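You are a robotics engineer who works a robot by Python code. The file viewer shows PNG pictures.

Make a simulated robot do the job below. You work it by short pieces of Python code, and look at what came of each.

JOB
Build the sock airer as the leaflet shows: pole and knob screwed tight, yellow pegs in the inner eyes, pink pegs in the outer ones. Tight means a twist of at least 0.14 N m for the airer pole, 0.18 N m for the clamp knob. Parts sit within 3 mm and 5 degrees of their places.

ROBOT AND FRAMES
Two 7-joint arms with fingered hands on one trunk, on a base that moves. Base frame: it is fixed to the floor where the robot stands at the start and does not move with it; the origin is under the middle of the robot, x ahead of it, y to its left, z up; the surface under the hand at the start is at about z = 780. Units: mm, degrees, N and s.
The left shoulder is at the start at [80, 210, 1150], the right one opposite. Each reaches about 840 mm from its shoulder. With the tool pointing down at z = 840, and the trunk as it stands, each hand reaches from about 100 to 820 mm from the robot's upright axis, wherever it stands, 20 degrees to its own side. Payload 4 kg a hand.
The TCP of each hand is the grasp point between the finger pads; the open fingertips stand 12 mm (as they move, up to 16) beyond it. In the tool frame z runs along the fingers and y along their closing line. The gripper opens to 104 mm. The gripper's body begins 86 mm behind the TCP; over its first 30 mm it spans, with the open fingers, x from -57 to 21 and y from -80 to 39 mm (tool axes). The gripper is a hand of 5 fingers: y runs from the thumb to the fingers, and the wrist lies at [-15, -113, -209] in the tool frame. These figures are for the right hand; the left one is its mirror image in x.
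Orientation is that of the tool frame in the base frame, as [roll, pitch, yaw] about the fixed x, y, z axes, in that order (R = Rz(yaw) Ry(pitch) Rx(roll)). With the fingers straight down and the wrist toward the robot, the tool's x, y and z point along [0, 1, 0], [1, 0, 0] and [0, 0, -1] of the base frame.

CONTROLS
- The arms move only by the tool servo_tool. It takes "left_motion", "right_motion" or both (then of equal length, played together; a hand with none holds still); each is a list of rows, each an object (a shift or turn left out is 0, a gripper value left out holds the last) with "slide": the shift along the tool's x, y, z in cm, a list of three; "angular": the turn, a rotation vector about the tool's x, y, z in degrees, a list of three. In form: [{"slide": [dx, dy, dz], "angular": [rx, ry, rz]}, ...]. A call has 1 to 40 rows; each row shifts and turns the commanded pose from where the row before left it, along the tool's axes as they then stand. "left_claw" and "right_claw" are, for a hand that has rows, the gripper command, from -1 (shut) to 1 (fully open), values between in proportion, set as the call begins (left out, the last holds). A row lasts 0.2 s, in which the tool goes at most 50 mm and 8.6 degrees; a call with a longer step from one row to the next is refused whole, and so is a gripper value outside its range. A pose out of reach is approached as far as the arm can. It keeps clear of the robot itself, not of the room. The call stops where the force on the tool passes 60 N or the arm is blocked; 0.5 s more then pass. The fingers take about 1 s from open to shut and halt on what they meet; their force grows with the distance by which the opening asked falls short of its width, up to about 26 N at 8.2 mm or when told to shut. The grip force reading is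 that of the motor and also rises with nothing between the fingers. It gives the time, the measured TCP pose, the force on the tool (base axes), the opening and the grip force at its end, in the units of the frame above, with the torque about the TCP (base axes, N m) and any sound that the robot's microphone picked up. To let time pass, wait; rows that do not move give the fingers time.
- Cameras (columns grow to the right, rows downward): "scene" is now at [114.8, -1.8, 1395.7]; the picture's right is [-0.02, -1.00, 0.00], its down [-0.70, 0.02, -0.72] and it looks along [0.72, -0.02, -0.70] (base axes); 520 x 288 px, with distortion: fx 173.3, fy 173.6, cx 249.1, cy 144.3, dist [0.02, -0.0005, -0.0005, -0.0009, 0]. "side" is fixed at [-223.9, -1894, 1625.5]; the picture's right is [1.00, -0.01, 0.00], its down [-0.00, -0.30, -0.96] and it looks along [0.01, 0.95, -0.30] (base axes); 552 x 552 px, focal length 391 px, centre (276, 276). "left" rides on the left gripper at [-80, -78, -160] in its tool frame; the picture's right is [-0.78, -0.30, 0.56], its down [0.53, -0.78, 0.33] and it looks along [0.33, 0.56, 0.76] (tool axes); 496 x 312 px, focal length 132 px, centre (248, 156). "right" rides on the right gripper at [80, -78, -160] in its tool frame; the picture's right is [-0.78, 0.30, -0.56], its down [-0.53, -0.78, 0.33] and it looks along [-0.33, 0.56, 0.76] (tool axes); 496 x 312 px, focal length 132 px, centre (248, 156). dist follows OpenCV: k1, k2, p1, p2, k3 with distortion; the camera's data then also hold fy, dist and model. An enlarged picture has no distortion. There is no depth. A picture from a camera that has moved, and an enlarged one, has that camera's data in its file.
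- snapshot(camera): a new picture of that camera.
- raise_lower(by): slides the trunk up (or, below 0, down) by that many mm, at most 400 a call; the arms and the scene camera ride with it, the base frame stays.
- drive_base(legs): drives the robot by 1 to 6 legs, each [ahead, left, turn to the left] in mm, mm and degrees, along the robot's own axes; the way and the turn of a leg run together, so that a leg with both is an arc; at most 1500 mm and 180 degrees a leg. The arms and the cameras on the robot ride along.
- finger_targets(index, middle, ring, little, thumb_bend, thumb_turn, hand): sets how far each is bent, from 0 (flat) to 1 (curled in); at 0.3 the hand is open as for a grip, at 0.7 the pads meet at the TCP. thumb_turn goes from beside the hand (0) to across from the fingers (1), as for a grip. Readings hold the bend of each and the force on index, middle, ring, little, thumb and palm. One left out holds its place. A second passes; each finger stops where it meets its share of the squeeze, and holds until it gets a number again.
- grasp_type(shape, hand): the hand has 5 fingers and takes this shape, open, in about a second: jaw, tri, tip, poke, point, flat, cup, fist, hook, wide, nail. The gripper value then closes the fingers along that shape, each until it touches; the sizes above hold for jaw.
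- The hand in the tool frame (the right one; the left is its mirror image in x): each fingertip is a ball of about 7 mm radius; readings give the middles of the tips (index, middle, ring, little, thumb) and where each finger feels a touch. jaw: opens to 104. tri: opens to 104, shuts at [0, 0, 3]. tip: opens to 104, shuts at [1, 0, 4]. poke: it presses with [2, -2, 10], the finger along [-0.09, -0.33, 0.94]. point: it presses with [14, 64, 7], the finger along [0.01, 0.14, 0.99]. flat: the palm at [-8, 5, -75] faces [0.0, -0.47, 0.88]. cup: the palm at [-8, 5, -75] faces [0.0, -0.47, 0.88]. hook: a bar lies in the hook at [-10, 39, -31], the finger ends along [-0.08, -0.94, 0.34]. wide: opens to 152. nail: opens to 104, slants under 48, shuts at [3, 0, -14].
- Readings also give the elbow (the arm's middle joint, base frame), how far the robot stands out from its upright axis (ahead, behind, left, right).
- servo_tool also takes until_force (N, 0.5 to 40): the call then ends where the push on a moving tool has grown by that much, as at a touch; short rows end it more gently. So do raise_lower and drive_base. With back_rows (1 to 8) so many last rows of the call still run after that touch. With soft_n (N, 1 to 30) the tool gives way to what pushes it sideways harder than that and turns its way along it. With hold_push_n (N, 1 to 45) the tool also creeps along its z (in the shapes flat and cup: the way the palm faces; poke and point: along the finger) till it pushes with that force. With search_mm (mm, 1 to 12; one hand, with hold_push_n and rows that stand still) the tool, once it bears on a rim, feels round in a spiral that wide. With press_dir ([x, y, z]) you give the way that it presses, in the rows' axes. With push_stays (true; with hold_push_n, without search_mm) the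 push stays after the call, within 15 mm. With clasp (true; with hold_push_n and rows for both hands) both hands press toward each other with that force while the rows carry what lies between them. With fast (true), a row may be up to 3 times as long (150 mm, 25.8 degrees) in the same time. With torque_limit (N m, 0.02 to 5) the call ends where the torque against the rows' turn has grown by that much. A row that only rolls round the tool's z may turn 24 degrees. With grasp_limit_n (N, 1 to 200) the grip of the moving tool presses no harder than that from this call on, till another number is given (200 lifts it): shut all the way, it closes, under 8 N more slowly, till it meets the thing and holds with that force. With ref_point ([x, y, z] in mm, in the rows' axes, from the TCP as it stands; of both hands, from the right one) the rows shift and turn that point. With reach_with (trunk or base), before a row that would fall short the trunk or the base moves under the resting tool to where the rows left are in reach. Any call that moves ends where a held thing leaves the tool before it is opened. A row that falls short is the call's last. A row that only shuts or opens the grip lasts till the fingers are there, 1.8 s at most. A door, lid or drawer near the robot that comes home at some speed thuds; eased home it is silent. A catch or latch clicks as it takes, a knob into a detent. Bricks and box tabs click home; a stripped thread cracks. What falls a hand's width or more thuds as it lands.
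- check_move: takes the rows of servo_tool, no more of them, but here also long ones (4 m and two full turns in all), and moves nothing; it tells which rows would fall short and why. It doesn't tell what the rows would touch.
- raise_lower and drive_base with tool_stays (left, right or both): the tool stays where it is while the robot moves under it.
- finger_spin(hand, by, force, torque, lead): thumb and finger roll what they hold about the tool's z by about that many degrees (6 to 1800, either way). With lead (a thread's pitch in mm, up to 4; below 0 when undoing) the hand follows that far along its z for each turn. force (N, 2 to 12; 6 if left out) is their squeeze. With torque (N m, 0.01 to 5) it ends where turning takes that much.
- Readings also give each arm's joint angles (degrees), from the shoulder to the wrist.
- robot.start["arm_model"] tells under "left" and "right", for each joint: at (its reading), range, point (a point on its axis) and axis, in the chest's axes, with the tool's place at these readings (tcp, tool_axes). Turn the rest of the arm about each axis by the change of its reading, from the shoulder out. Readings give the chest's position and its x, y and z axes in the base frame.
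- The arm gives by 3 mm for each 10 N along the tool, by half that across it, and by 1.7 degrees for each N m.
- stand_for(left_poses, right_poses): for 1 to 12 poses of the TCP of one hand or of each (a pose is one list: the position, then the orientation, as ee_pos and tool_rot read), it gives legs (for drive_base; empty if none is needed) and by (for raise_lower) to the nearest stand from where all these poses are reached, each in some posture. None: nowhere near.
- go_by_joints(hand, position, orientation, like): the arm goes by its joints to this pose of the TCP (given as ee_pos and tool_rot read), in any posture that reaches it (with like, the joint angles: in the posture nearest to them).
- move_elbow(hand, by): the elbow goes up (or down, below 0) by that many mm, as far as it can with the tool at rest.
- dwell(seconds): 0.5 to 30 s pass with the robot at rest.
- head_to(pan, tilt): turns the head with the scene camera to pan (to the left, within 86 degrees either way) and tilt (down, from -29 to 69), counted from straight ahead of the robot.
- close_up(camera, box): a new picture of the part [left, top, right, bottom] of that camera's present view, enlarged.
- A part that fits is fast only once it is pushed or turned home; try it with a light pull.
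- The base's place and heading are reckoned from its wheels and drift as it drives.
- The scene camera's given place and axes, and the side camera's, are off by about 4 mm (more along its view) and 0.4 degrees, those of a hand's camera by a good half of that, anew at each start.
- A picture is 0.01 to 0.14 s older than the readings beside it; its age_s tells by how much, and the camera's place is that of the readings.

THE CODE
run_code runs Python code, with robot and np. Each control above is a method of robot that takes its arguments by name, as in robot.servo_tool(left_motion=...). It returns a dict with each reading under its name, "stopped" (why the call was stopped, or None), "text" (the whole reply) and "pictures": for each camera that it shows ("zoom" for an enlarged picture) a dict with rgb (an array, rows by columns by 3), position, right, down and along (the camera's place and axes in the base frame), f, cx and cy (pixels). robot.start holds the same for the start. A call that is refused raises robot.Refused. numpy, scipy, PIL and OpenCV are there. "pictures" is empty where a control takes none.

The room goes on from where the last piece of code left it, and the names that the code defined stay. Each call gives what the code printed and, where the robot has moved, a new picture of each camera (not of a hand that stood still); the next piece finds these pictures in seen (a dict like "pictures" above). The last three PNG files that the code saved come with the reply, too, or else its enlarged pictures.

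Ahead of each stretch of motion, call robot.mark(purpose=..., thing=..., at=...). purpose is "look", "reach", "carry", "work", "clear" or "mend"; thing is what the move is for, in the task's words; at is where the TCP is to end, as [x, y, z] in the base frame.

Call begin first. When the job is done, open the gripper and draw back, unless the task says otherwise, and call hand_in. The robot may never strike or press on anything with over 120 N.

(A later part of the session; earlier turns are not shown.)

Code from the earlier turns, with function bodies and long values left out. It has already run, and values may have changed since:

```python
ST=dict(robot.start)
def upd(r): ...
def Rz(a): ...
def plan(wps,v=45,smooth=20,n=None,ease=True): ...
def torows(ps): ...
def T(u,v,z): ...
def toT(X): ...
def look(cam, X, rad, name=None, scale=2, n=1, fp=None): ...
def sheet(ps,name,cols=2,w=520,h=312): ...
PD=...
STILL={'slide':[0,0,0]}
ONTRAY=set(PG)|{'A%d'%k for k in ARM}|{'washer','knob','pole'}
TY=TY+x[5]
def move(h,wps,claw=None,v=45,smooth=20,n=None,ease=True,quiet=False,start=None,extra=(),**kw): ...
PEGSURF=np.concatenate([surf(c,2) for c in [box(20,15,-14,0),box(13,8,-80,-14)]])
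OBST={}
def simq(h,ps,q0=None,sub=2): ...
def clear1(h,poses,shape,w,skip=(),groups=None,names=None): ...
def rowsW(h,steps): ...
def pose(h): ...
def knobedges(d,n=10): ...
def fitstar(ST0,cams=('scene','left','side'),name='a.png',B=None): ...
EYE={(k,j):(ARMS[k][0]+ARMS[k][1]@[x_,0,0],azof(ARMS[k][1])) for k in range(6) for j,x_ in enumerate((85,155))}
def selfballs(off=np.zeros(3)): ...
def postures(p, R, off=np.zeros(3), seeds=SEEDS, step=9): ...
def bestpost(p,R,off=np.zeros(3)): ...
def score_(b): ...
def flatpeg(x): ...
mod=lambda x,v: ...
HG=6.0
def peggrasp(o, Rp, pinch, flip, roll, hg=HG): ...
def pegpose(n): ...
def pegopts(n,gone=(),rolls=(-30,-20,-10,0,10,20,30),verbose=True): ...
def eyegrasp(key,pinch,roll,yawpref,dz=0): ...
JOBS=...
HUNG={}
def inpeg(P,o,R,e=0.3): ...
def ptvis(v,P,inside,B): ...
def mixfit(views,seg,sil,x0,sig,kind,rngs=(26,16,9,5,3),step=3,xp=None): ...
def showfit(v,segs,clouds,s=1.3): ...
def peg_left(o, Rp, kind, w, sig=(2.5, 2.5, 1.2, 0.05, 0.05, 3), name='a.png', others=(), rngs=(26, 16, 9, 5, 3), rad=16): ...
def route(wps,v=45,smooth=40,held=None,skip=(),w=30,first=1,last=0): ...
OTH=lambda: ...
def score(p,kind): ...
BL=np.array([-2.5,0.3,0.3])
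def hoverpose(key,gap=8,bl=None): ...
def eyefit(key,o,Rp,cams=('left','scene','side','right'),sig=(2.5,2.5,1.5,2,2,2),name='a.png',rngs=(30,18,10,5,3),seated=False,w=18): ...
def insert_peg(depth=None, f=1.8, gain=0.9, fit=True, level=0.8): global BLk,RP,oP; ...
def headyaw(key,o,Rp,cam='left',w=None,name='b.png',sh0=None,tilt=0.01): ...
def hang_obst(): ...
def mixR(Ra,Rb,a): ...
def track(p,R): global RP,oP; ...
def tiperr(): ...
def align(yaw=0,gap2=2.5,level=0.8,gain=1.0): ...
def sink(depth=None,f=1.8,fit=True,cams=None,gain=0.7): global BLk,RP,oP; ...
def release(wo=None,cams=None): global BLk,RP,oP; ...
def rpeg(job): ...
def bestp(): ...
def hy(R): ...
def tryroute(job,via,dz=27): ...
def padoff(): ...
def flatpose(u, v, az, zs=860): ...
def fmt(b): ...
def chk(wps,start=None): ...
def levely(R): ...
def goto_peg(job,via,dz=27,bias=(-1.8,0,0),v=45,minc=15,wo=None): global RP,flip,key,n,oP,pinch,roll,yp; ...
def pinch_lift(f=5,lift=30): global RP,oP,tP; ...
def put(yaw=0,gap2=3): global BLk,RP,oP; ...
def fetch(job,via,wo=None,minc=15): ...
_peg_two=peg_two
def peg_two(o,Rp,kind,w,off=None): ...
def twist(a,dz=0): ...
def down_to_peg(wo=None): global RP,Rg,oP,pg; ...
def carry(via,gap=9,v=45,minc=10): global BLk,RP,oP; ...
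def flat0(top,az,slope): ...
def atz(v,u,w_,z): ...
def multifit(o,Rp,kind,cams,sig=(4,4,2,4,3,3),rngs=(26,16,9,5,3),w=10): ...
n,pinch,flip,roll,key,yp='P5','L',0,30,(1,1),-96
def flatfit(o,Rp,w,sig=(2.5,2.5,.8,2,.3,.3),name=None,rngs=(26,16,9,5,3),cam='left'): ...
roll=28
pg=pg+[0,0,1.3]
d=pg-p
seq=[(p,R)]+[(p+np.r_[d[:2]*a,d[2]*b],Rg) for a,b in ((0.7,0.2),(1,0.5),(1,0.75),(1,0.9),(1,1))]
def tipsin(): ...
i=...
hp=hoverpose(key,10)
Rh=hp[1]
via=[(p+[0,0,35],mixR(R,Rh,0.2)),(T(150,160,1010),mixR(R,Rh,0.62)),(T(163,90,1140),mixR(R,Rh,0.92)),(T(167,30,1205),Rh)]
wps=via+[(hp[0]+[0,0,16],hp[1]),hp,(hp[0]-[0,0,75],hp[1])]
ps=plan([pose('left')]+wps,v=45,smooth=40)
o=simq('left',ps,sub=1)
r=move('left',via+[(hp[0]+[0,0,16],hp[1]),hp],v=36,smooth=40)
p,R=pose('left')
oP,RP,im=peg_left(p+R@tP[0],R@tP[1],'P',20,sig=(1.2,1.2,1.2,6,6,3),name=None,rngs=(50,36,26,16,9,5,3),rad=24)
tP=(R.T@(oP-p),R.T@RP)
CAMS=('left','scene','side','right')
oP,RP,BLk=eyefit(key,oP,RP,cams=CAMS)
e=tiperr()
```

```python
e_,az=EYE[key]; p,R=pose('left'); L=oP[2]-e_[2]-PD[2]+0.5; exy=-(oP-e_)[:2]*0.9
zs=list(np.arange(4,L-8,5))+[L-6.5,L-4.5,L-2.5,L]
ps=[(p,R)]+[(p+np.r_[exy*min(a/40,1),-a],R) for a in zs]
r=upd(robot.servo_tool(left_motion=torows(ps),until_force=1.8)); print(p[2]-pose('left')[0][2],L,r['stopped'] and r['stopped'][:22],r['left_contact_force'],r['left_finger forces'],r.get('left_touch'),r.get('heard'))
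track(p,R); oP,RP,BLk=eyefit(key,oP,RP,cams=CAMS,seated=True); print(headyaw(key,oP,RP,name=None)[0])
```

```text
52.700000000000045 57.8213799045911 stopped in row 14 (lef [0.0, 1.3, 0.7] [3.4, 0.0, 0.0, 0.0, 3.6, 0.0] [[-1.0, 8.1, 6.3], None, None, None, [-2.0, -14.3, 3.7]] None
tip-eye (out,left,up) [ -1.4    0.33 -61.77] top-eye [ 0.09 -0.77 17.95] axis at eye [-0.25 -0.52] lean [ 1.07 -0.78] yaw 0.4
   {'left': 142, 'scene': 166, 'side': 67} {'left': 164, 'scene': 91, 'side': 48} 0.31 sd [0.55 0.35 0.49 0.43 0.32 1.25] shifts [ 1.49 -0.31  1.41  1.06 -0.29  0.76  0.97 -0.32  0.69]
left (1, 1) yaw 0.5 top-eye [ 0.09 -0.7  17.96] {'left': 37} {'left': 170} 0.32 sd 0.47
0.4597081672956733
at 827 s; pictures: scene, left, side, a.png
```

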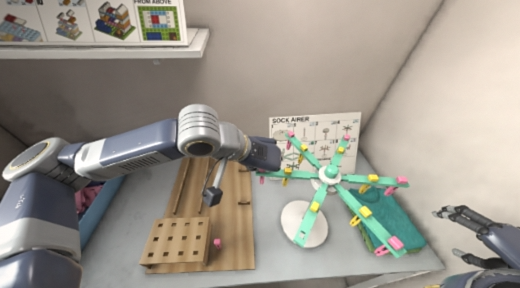

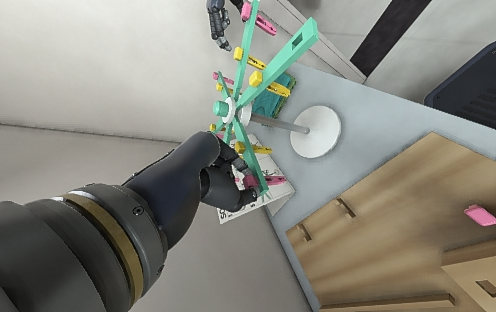

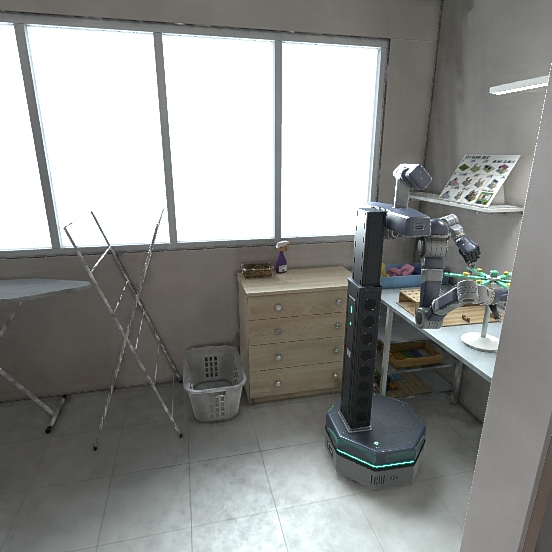

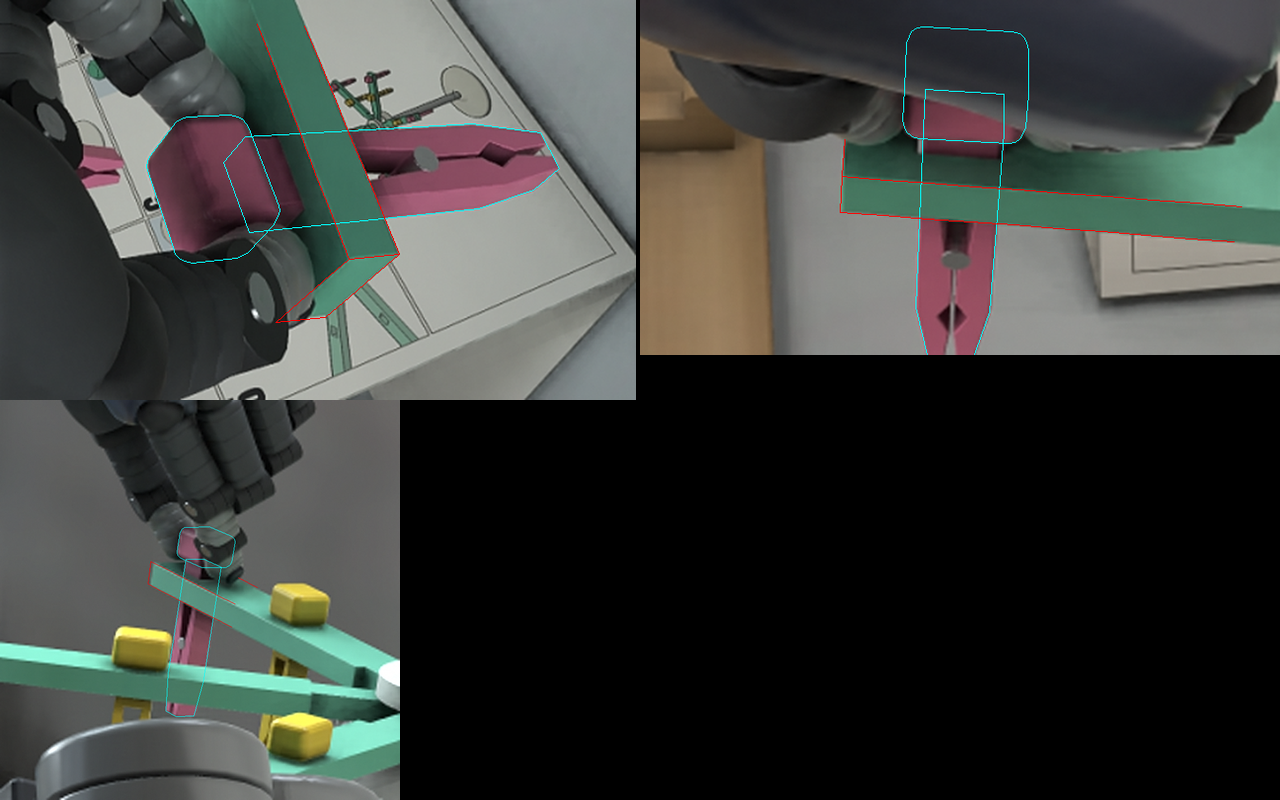

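```python
release(wo=31); headyaw(key,oP,RP,name=None)
hang_obst(); p,R=pose('left'); Rg=rpeg(JOBS[11])
via=[(T(125,70,1140),mixR(R,Rg,0.3)),(T(80,118,1030),mixR(R,Rg,0.85))]
tryroute(JOBS[11],via); print(ST['left_opening'])
o_,R_=pegpose('P2')
for w_ in (30,33): print(w_,clear1('left',[peggrasp(o_,R_,'L',1,-22,hg=7.3)],'tip',w_,skip=('P2',)))
```

```text
29.9 [0.0, 0.1, 0.0, 0.1, 0.1, 0.0] None
tip-eye (out,left,up) [ -0.2  -0.4 -66.2] top-eye [-0.21 -0.29 13.54] axis at eye [-0.21 -0.31] lean [-0.01  0.08] yaw -0.6
   {'left': 124, 'scene': 176, 'side': 64} {'left': 176, 'scene': 107, 'side': 62} 0.35 sd [0.39 0.27 0.32 0.39 0.24 1.57] shifts [ 1.73 -0.53  1.28  1.01 -0.29  0.74  1.13 -0.4   0.72]
left (1, 1) yaw 0.1 top-eye [-0.26 -0.25 13.44] {'left': 75} {'left': 290} 0.3 sd 0.25
every row is in reach
12 rows; every row is in reach | e 0.0 end q [  56.   52. -100.   94.   93.  -77.  -50.] elbow [ -43.  444. 1068.] [(33, 'P2', 'thumbtip', 9), (41, 'rack', 'thumbtip', 9), (42, 'hung', 'indextip', 2), (43, 'placed', 'indextip', 2), (238, 'table', 'thumbtip', 6)]
29.9
30 (5.8, 'rack', 'thumbtip')
33 (4.5, 'rack', 'thumbtip')
at 829 s; pictures: scene, left, side, a.png
```

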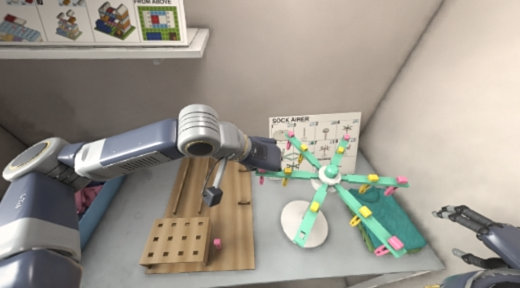

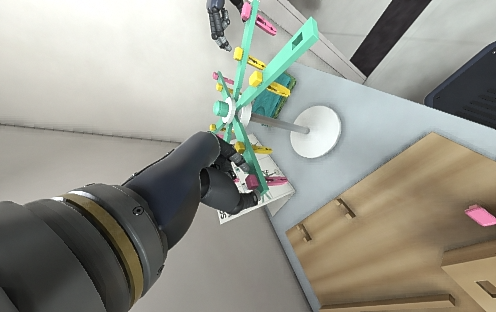

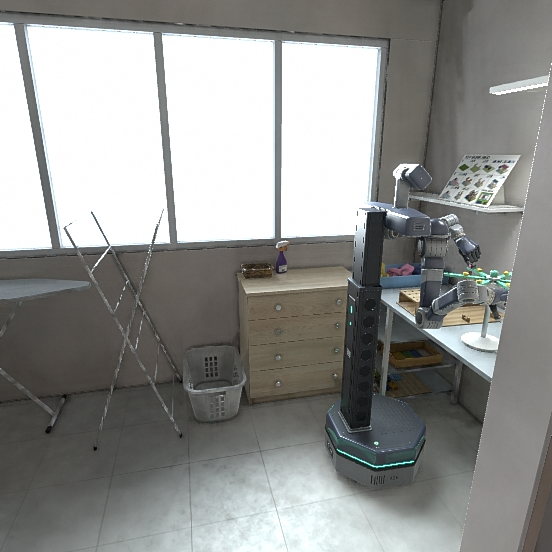

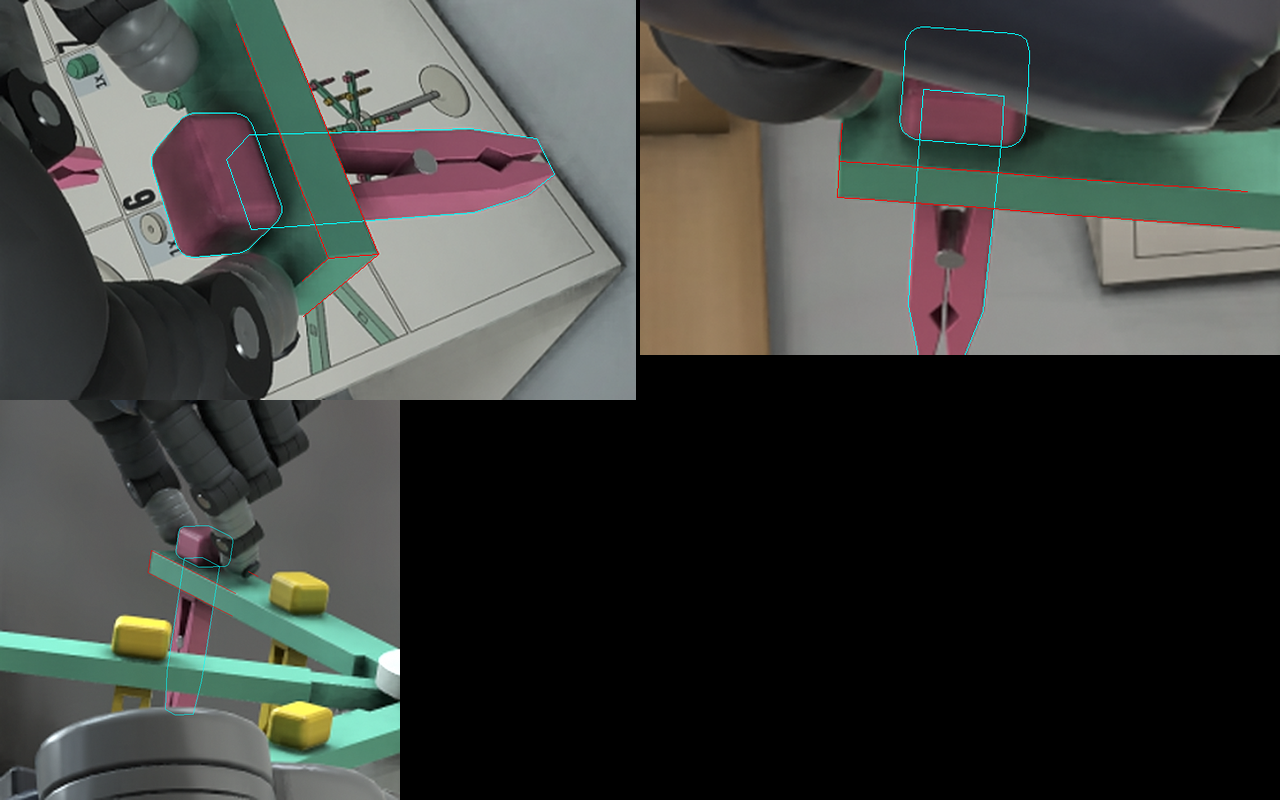

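```python
o_,R_=pegpose('P2'); ps=plan([pose('left'),(p+[0,0,45],R)]+via,v=45,smooth=40); print([np.round(a[0]-p,1).tolist() for a in ps[:4]])
assert np.linalg.norm((ps[1][0]-p)[:2])<2.5
goto_peg(JOBS[11],via)
p,R=pose('left'); d=oP-RP[:,2]*HG-p; print('hover offset',d)
assert np.linalg.norm(d[:2])<9 and abs(oP[2]-866)<2.5
pg,Rg=peggrasp(oP,RP,pinch,flip,roll,hg=7.5); pg=pg+Rg[:,1]*-0.3; d=pg-p
seq=[(p,R)]+[(p+np.r_[d[:2]*a,d[2]*b],Rg) for a,b in ((0.6,0.12),(1,0.4),(1,0.75),(1,1))]
r=upd(robot.servo_tool(left_motion=torows(seq))); print(r['left_fingertips'][0],r['left_fingertips'][4],r['left_opening'],r.get('left_touch'),r['stopped'],r.get('heard'))
oP,RP,im=peg_left(oP,RP,n[0],ST['left_opening'],sig=(1.5,1.5,1,.05,.05,1),name=None,others=OTH()); print(tipsin())
sheet([im,look('scene',oP,30,n=2)],'a.png',2,640,400)
```

```text
[[0.0, 0.0, 0.0], [-3.1, 4.9, 14.2], [-16.5, 25.8, 33.7], [-40.5, 61.6, 29.6]]
Traceback (most recent call last):
  File "code395", line 2, in <module>
    assert np.linalg.norm((ps[1][0]-p)[:2])<2.5
           ^^^^^^^^^^^^^^^^^^^^^^^^^^^^^^^^^^^^
AssertionError
at 829 s; pictures: none, as the robot has not moved
```

```python
n,pinch,flip,roll,key,yp=JOBS[11]; oP,RP=pegpose(n); oP=oP+Rz(TY)@[-2.3,0,0]; pg,Rg=peggrasp(oP,RP,pinch,flip,roll); hov=(pg+[0,0,27],Rg); p,R=pose('left')
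wps=[(p+[0,0,50],R),(T(125,65,1150),mixR(R,Rg,0.25)),(T(80,118,1030),mixR(R,Rg,0.85)),(hov[0]+[0,0,45],Rg),hov]
ps=plan([pose('left')]+wps,v=45,smooth=20); print([np.round(a[0]-p,1).tolist() for a in ps[:4]]); assert np.linalg.norm((ps[1][0]-p)[:2])<2
ok,c=route(wps,w=30,last=1,first=2,smooth=20); assert ok and c>15
robot.mark(purpose='reach',thing='pink peg',at=pg.tolist())
r=move('left',wps,v=45,smooth=20); assert not r['stopped']; print(r['left_fingertips'][0],r['left_fingertips'][4],r.get('heard'))
oP,RP,im=peg_left(oP,RP,n[0],ST['left_opening'],others=OTH(),name=None)
sheet([im,look('scene',oP,45,n=2)],'a.png',2,640,400)
```

```text
[[-0.0, -0.0, -0.0], [-0.2, 0.3, 15.0], [-6.3, 9.5, 43.6], [-29.9, 44.9, 44.3]]
12 rows; every row is in reach | e 0.0 end q [ 56.  54. -97.  97.  95. -80. -47.] elbow [ -42.  448. 1075.] [(29, 'P2', 'thumbtip', 10), (36, 'rack', 'thumbtip', 10), (41, 'hung', 'indextip', 2), (49, 'placed', 'indextip', 2), (110, 'table', 'thumbtip', 10)]
12 rows; err [-0.81  0.96  0.16] [ 0.09  0.01 -0.61]
left t 831.3 pos [618.4, 47.1, 891.1] rot [-179.9, 22.0, 5.4] F [-0.7, -0.9, -0.1] T [0.01, -0.02, -0.03] open 29.5 grip 0.1 ff [0.0, 0.1, 0.0, 0.0, 0.0, 0.1] q [56.7, 53.0, -96.9, 97.5, 93.9, -80.7, -47.1] elbow [459.6, 349.2, 1070.0] stopped None
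  > left joints allow a turn about the tool's z of: [140.0, -190.0]
[0.4, 22.4, 4.2] [0.1, -24.3, 3.2] None
peg: pad point in tool [11.14  0.38 28.35] top [ 61.39 120.8  866.  ] az 86.1 lean [-0.  0.] {'left': 100} 0.22 [0.16 0.49 1.08 0.05 0.05 1.13]
at 831 s; pictures: scene, left, side, a.png
```

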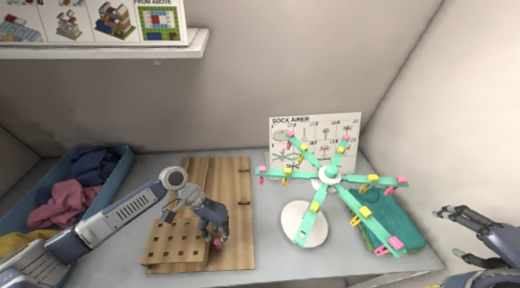

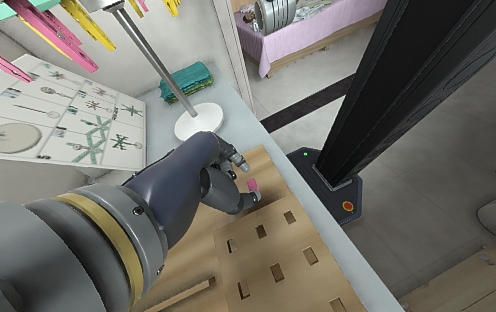

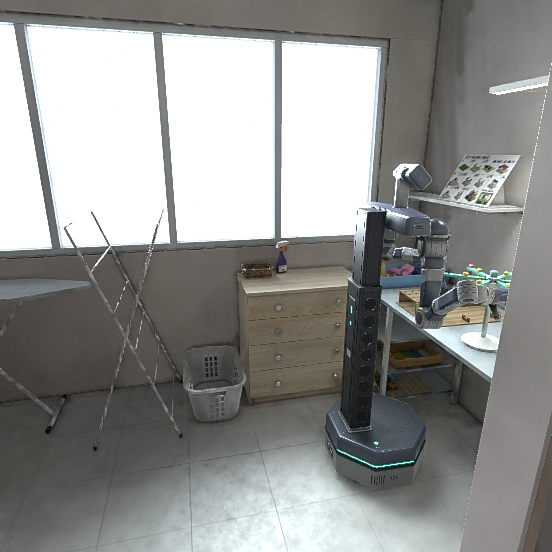

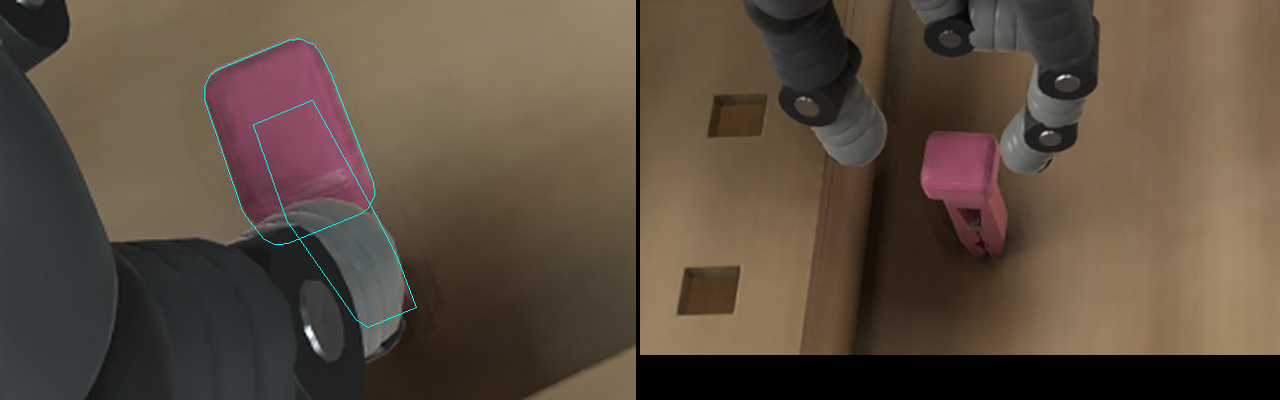

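```python
ims=[]
for k_ in sorted(HUNG):
    e_,az=EYE[k_]; y_,im=headyaw(k_,e_+[0,0,13.8],Rz(TY+az),cam='scene',name=None); ims.append(im)
sheet(ims,'a.png',4,330,200)
```

```text
scene (0, 0) yaw -0.4 top-eye [-0.13  0.27 13.76] {'scene': 164} {'scene': 158} 0.24 sd 0.49
scene (0, 1) yaw -0.4 top-eye [ 0.28  0.12 13.83] {'scene': 113} {'scene': 164} 0.28 sd 0.56
scene (1, 0) yaw -0.2 top-eye [-0.08 -0.66 13.88] {'scene': 290} {'scene': 206} 0.38 sd 0.42
scene (1, 1) yaw 0.5 top-eye [ 0.08 -0.4  13.87] {'scene': 206} {'scene': 202} 0.35 sd 0.42
scene (2, 0) yaw -2.9 top-eye [-0.28 -0.2  13.95] {'scene': 183} {'scene': 245} 0.44 sd 0.27
scene (3, 0) yaw 0.1 top-eye [-0.26 -0.43 13.87] {'scene': 155} {'scene': 275} 0.48 sd 0.30
scene (3, 1) yaw 0.5 top-eye [-0.61 -0.77 14.05] {'scene': 108} {'scene': 336} 0.5 sd 0.25
scene (4, 0) yaw 1.2 top-eye [-0.36 -0.16 13.84] {'scene': 272} {'scene': 233} 0.33 sd 0.38
scene (4, 1) yaw -1.7 top-eye [ 0.49 -0.14 13.9 ] {'scene': 207} {'scene': 247} 0.33 sd 0.35
scene (5, 0) yaw 1.2 top-eye [-0.11  0.33 13.82] {'scene': 160} {'scene': 180} 0.4 sd 0.35
scene (5, 1) yaw 0.8 top-eye [ 0.39 -0.37 13.89] {'scene': 117} {'scene': 167} 0.44 sd 0.38
at 831 s; pictures: a.png
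```

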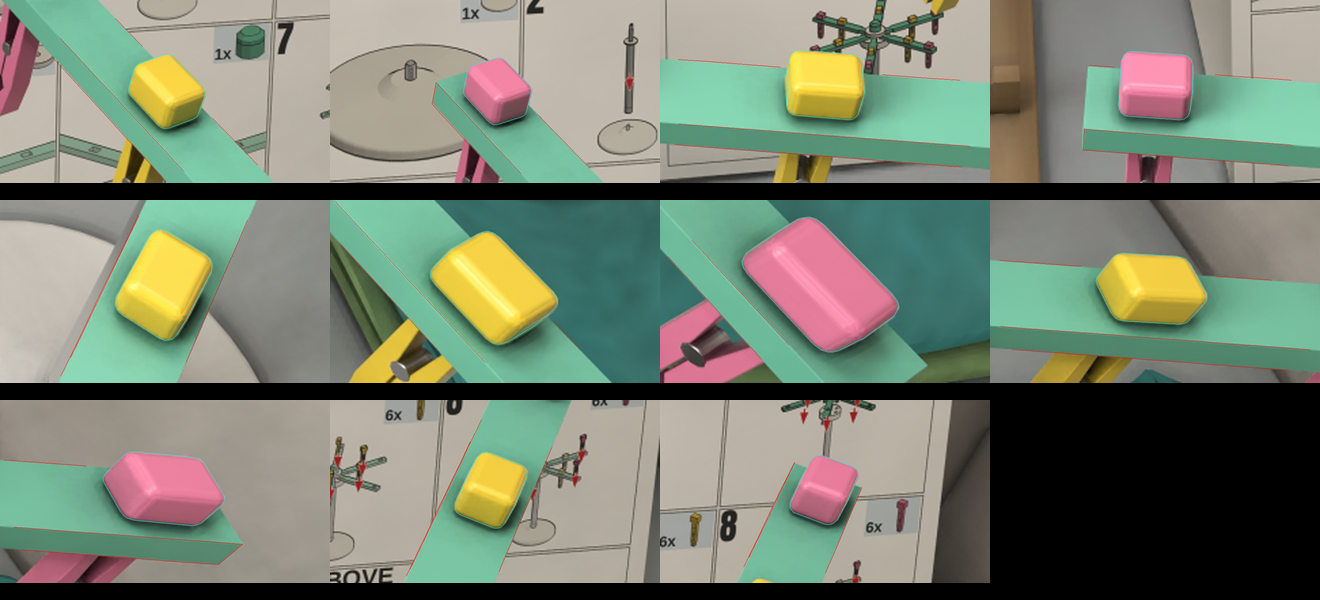

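```python
p,R=pose('left'); pg,Rg=peggrasp(oP,RP,pinch,flip,roll,hg=7.3); d=pg-p
seq=[(p,R)]+[(p+np.r_[d[:2]*a,d[2]*b],Rg) for a,b in ((0.6,0.12),(1,0.4),(1,0.75),(1,1))]
r=upd(robot.servo_tool(left_motion=torows(seq))); print(r['left_fingertips'][0],r['left_fingertips'][4],r['left_opening'],r.get('left_touch'),r['stopped'],r.get('heard'))
oP,RP,im=peg_left(oP,RP,n[0],ST['left_opening'],sig=(1.5,1.5,1,.05,.05,1),name=None,others=OTH()); print(tipsin())
sheet([im,look('scene',oP,30,n=2)],'a.png',2,640,400)
```

```text
[0.4, 22.4, 4.2] [0.1, -24.3, 3.2] 29.5 None None None
peg: pad point in tool [-0.83 -0.47  4.03] top [ 60.65 119.84 866.24] az 86.3 lean [-0.  0.] {'left': 132} 0.32 [0.14 0.42 0.83 0.05 0.05 0.72]
[array([-22.87,  -1.1 ,  -6.66]), array([23.83, -1.15, -5.55])]
at 833 s; pictures: scene, left, side, a.png
```

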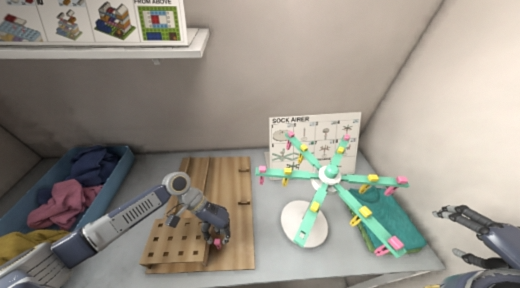

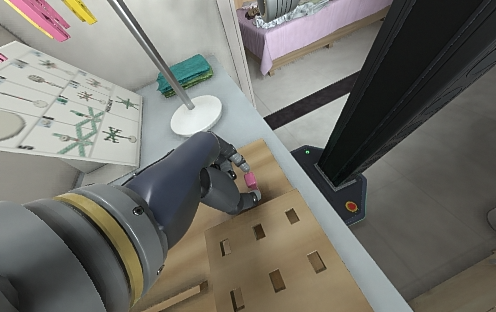

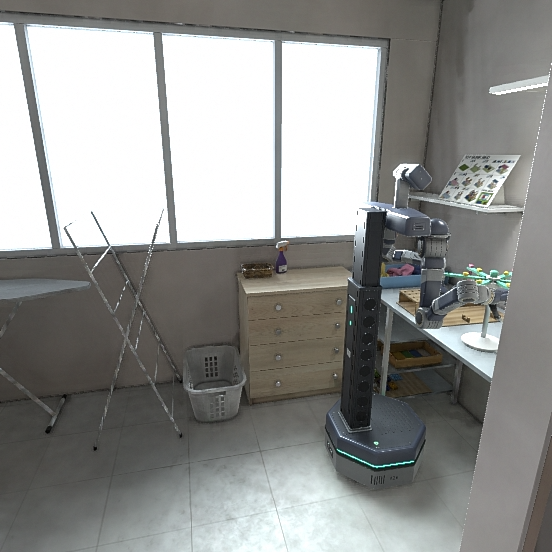

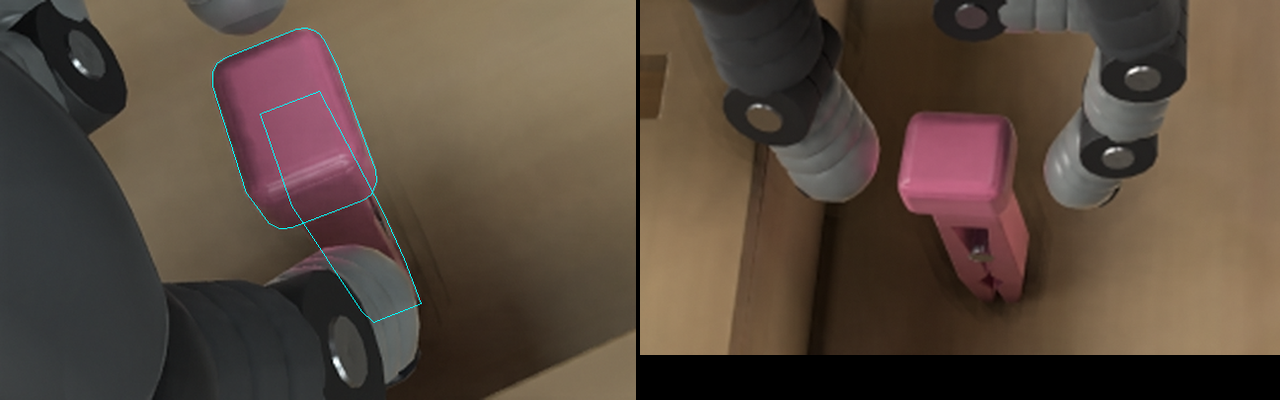

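```python
r=upd(robot.servo_tool(left_motion=rowsW('left',[(0,0,-1.4)])+[STILL]*3,left_claw=-1,grasp_limit_n=5))
for i in range(3):
    if min(ST['left_finger forces'][0],ST['left_finger forces'][4])>2.5: break
    r=upd(robot.servo_tool(left_motion=[STILL]*2))
print(i,r['left_finger forces'],r['left_opening'],r['left_fingertips'][0],r['left_fingertips'][4],r.get('left_touch'),r.get('heard'))
assert min(ST['left_finger forces'][0],ST['left_finger forces'][4])>1.5
p,R=pose('left'); tP=(R.T@(oP-p),R.T@RP); robot.mark(purpose='carry',thing='pink peg into its eye',at=eyegrasp(key,pinch,roll,yp)[0].tolist())
ONTRAY.discard(n); OBST.pop(n,None); off=pegpose(n)[0]-oP
r=upd(robot.servo_tool(left_motion=rowsW('left',[(0,0,30*a) for a in (0.2,0.45,0.35)]))); print(r['left_finger forces'],r['left_opening'],r['left_fingertips'][0],r['left_fingertips'][4],r.get('left_touch'),r.get('heard'))
p,R=pose('left'); oP,RP=_peg_two(p+R@tP[0],R@tP[1],'P',18,off=off); tP=(R.T@(oP-p),R.T@RP); print(tipsin())
hp=hoverpose(key,9); Rh=hp[1]
via=[(p+[0,0,75],mixR(R,Rh,0.1)),(T(62,70,1090),mixR(R,Rh,0.6)),(T(42,-10,1200),mixR(R,Rh,0.95))]
wps=via+[(hp[0]+[0,0,16],hp[1]),hp,(hp[0]-[0,0,75],hp[1])]
route(wps,held=PEGSURF@tP[1].T+tP[0],w=20,last=4,v=38)
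```

```text
0 [5.0, 0.1, 0.0, 0.0, 5.0, 0.0] 17.1 [-0.2, 14.2, 4.5] [-0.7, -16.3, 2.0] [[0.3, 9.0, 4.2], None, None, None, [-0.3, -11.2, 3.6]] None
[4.6, 0.0, 0.1, 0.0, 4.7, 0.0] 15.0 [-0.2, 14.2, 4.5] [0.1, -17.2, 2.8] [[-0.2, 9.2, 3.8], None, None, None, [0.4, -11.3, 3.0]] None
peg: pad point in tool [-2.52 -1.83  1.99] az 85.6 lean [-0.28  0.99] {'left': 120, 'scene': 115} 0.34 [0.13 0.39 0.7  0.29 0.37 1.03] shift [-0.84 -1.45 -0.09]
[array([-15.95,  -1.39,  -9.49]), array([15.42, -1.93, -7.45])]
16 rows; every row is in reach | e 0.3 end q [ 10. 102. -84. 127.  67. -66.  98.] elbow [ 125.  304. 1312.] [(33, 'rack', 'held', 1), (36, 'placed', 'held', 11), (71, 'table', 'held', 1), (73, 'hung', 'held', 11), (153, 'hub', 'held', 11)]
at 835 s; pictures: scene, left, side, a.png
```

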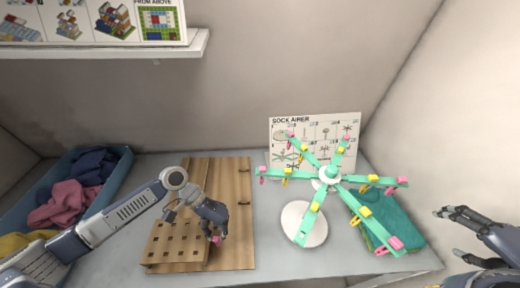

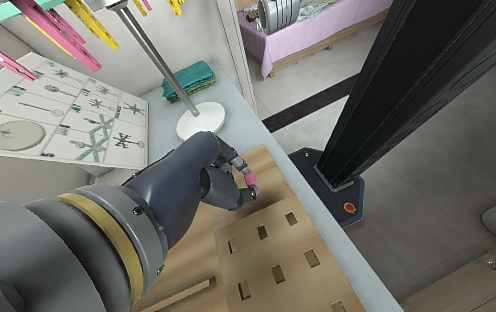

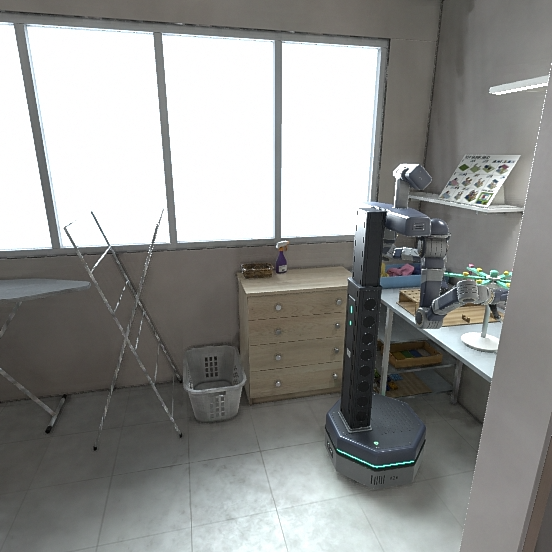

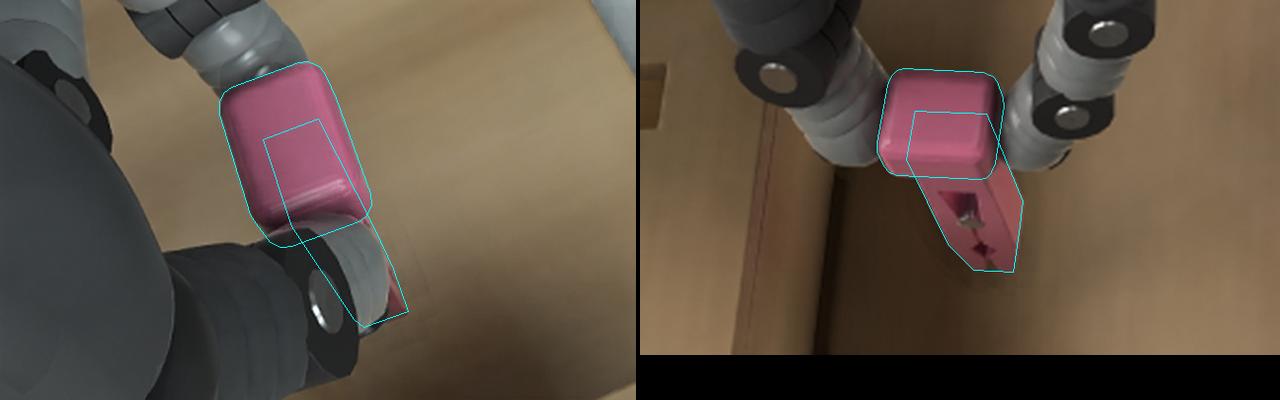

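```python
CAMS=('left','scene','side','right'); carry(via,v=38); yw=headyaw(key,oP,RP,name=None)[0]
```

```text
14 rows; every row is in reach | e 0.3 end q [ 12. 109. -68. 122.  85. -72.  91.] elbow [ 115.  309. 1343.] [(30, 'placed', 'held', 11), (33, 'rack', 'held', 1), (69, 'hung', 'held', 11), (72, 'table', 'held', 1), (150, 'hub', 'held', 11)]
14 rows; err [-1.26 -0.31  1.23] [-0.16  0.03  0.19]
left t 838.4 pos [595.0, -171.4, 1180.2] rot [-178.9, 22.3, 64.4] F [-0.5, 0.8, -0.5] T [-0.04, 0.01, -0.03] open 15.1 grip 4.6 ff [4.7, 0.0, 0.0, 0.0, 4.6, 0.0] q [10.7, 107.5, -67.2, 122.5, 83.1, -74.6, 91.7] elbow [643.8, 238.8, 1332.6] stopped None
  > left joints allow a turn about the tool's z of: [210.0, -20.0]
[-0.2, 14.2, 4.5] [0.0, -15.9, 2.9] None
tip-eye (out,left,up) [ 1.39 -0.99  8.64] top-eye [ 0.44 -0.71 88.37] axis at eye [ 1.5  -1.02] lean [-0.69  0.2 ] yaw 0.2
   {'left': 169, 'scene': 133, 'side': 172} {'left': 92, 'scene': 67, 'side': 205} 0.37 sd [0.33 0.2  0.27 0.25 0.28 0.97] shifts [ 0.64 -0.97  0.28  0.64  0.27  0.16  0.93 -0.31  0.51]
BLk [-1.86 -0.67  0.58]
left (2, 1) yaw 0.3 top-eye [ 0.3  -0.95 88.26] {'left': 99} {'left': 224} 0.61 sd 0.23
at 838 s; pictures: scene, left, side, a.png
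```

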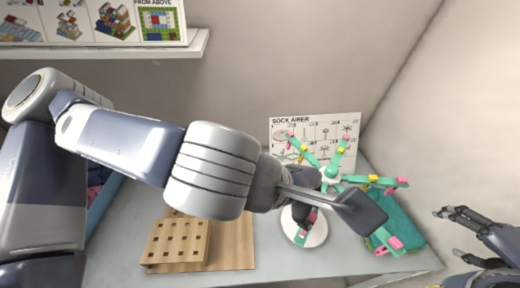

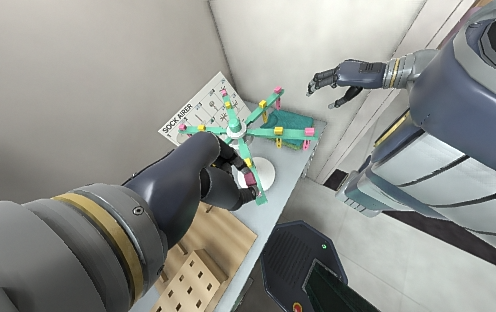

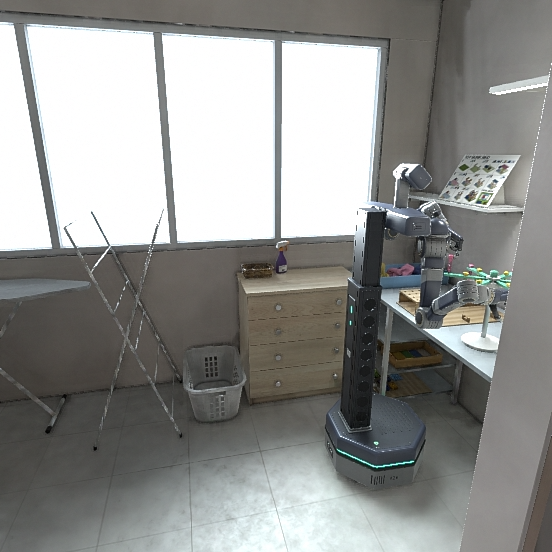

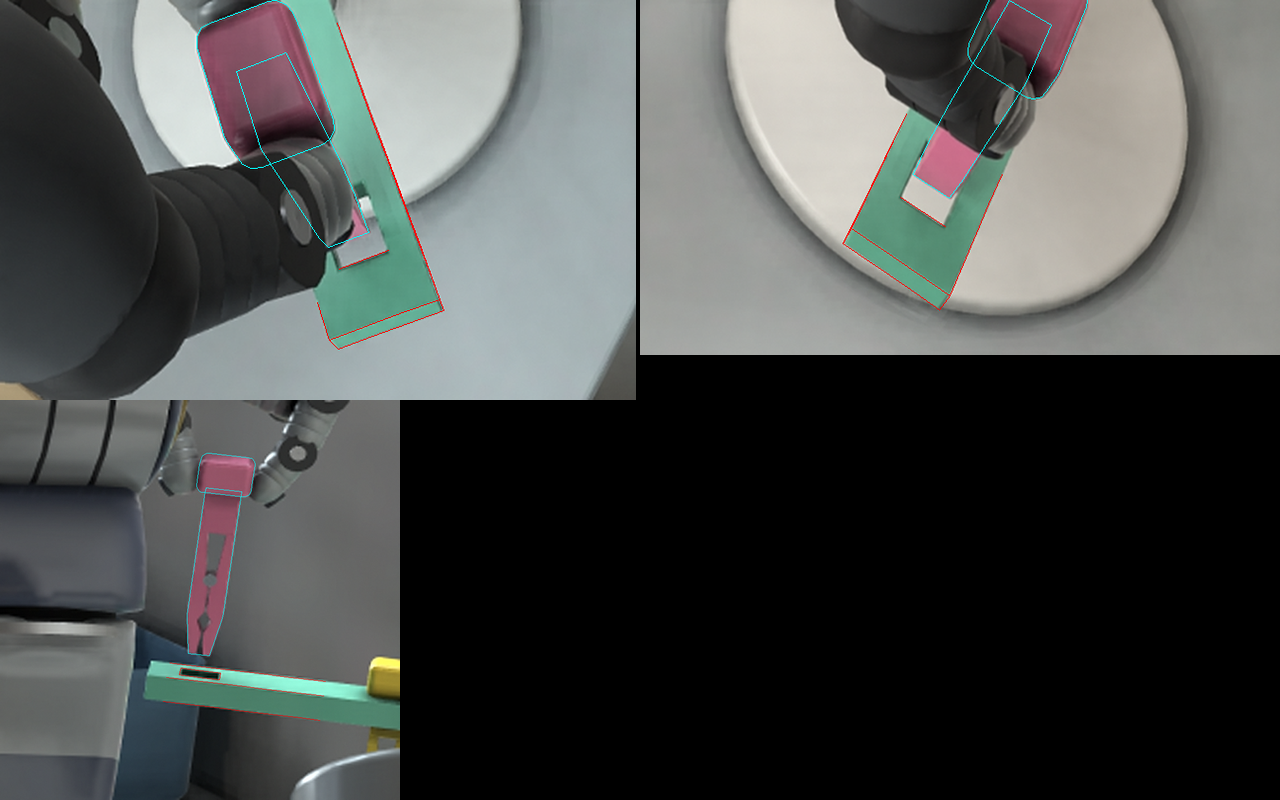

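```python
sink(depth=8,gain=0.85,f=1.5); e=tiperr()
if e[2]<-5 and np.degrees(np.linalg.norm(RP[:2,2]))<3:
    e_,az=EYE[key]; p,R=pose('left'); L=oP[2]-e_[2]-PD[2]-2; exy=-(oP-e_)[:2]*0.9
    zs=list(np.arange(4,L-8,5))+[L-6.5,L-4.5,L-2.5,L]
    ps=[(p,R)]+[(p+np.r_[exy*min(a/40,1),-a],R) for a in zs]
    t=robot.check_move(left_motion=torows(ps))['text']; assert 'every row is in reach' in t,t
    r=upd(robot.servo_tool(left_motion=torows(ps),until_force=1.8)); print(p[2]-pose('left')[0][2],L,r['stopped'] and r['stopped'][:22],r['left_contact_force'],r['left_finger forces'],r.get('left_touch'),r.get('heard'))
    track(p,R); oP,RP,BLk=eyefit(key,oP,RP,cams=CAMS,seated=True); print(headyaw(key,oP,RP,name=None)[0])
```

```text
4 rows; sank 16.4 of 16.6 side err [-0.69 -0.36] None [-0.5, -0.4, -0.6] [4.7, 0.1, 0.1, 0.0, 4.7, 0.0] [[-0.6, 10.0, 3.9], None, None, None, [0.1, -10.3, 2.7]] None
tip-eye (out,left,up) [ 0.61 -0.1  -7.3 ] top-eye [-0.32  0.05 72.43] axis at eye [ 0.53 -0.08] lean [-0.67  0.1 ] yaw -0.2
   {'left': 164, 'scene': 111, 'side': 126} {'left': 84, 'scene': 65, 'side': 177} 0.4 sd [0.36 0.2  0.3  0.29 0.31 1.04] shifts [ 0.25 -1.77  0.07  0.66  0.14  0.19  1.2  -0.46  0.53]
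52.29830840662703 56.669013279710455 stopped in row 13 (lef [1.0, -0.6, 0.3] [4.7, 0.1, 0.0, 0.0, 5.2, 0.0] [[-0.5, 8.9, 3.8], None, None, None, [-0.4, -10.8, 2.1]] None
tip-eye (out,left,up) [  0.2    0.02 -60.89] top-eye [-1.07 -0.37 18.84] axis at eye [-0.77 -0.28] lean [-0.92 -0.28] yaw -0.6
   {'left': 131, 'scene': 77, 'side': 132} {'left': 88, 'scene': 25, 'side': 171} 0.51 sd [0.36 0.26 0.32 0.41 0.33 1.31] shifts [ 1.15 -0.2   0.54  0.41  0.52  0.01  0.81 -0.23  0.58]
left (2, 1) yaw -0.2 top-eye [-0.63 -0.29 19.2 ] {'left': 134} {'left': 270} 0.72 sd 0.22
-0.20904471378079847
at 843 s; pictures: scene, left, side, a.png
```

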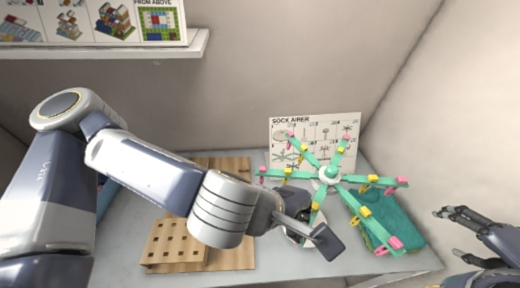

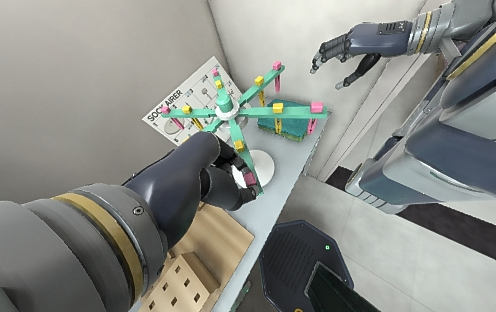

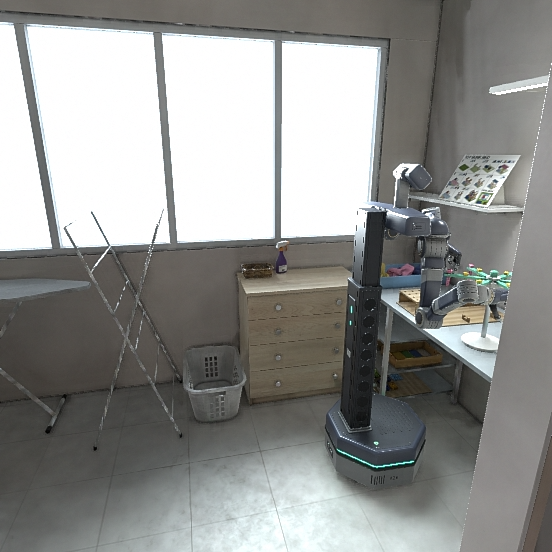

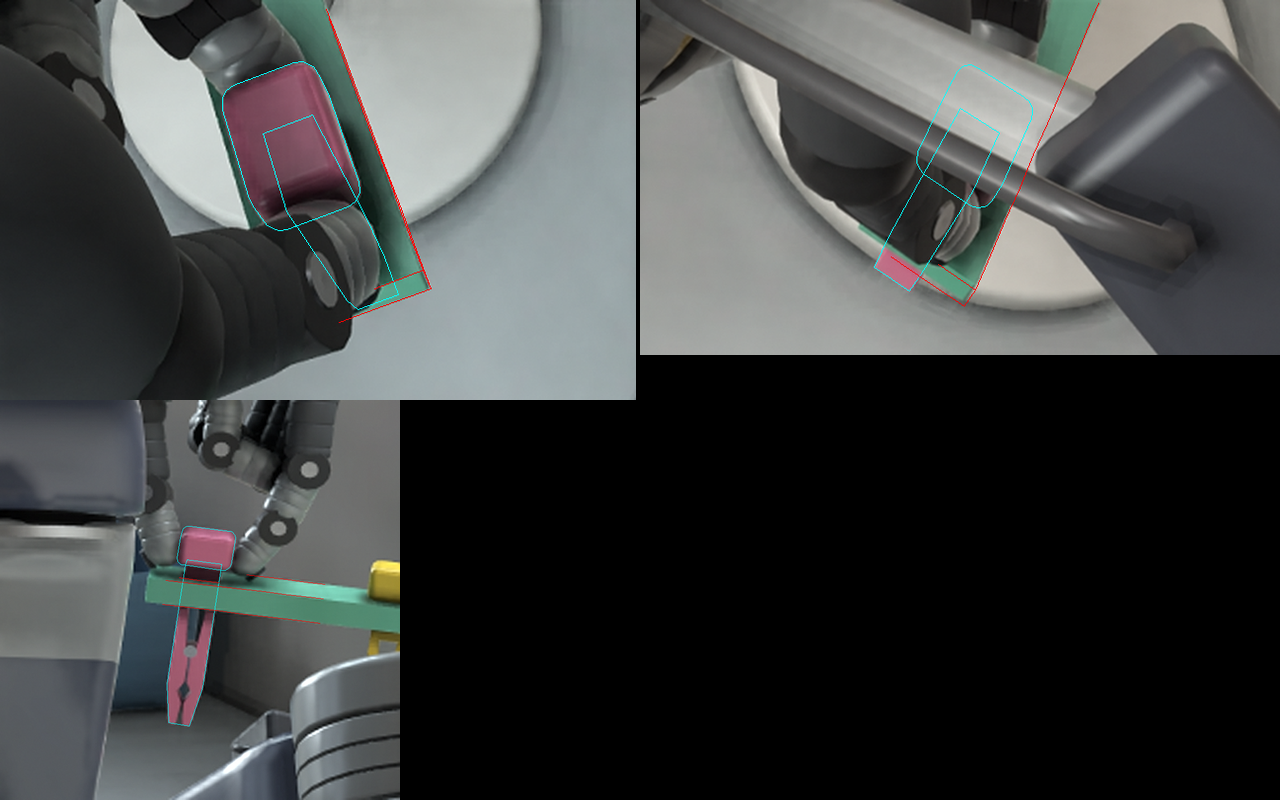

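```python
release(wo=33); headyaw(key,oP,RP,name=None)
hang_obst(); p,R=pose('left'); pe=T(60,190,1110)
wps=[(p+[0,0,50],R),(T(25,20,1160),R),(pe,R)]
ps=plan([pose('left')]+wps,v=45,smooth=20); print([np.round(a[0]-p,1).tolist() for a in ps[:4]]); route(wps,w=40,first=2,smooth=20); print(ST['left_opening'])
pr,Rr=pose('right'); print(toT(pr),ST['right_opening'],ST['right_shape'])
```

```text
32.3 [0.2, 0.0, 0.0, 0.1, 0.0, 0.1] None
tip-eye (out,left,up) [ -0.84   0.11 -65.81] top-eye [-0.86 -0.5  13.92] axis at eye [-0.86 -0.4 ] lean [-0.01 -0.44] yaw -1.4
   {'left': 113, 'scene': 34, 'side': 120} {'left': 90, 'scene': 6, 'side': 190} 0.41 sd [0.46 0.3  0.27 0.85 0.31 1.27] shifts [ 0.59 -0.34  0.73  0.21  0.35 -0.02  0.67 -0.23  0.39]
left (2, 1) yaw -0.7 top-eye [-0.42 -0.39 14.28] {'left': 118} {'left': 301} 0.49 sd 0.16
[[0.0, 0.0, 0.0], [0.0, 0.3, 14.2], [0.2, 8.6, 42.5], [1.1, 47.8, 49.1]]
10 rows; every row is in reach | e 0.1 end q [ 83.  67. -62. 130. 103. -86.  18.] elbow [-143.  508. 1126.] [(52, 'hung', 'indextip', 2), (61, 'placed', 'indextip', 2), (149, 'hub', 'indextip', 2), (290, 'table', 'link', 9), (350, 'table', 'indextip', 5)]
32.3
[  12.68 -452.59 1052.28] 71.4 tri
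at 845 s; pictures: scene, left, side, a.png
```

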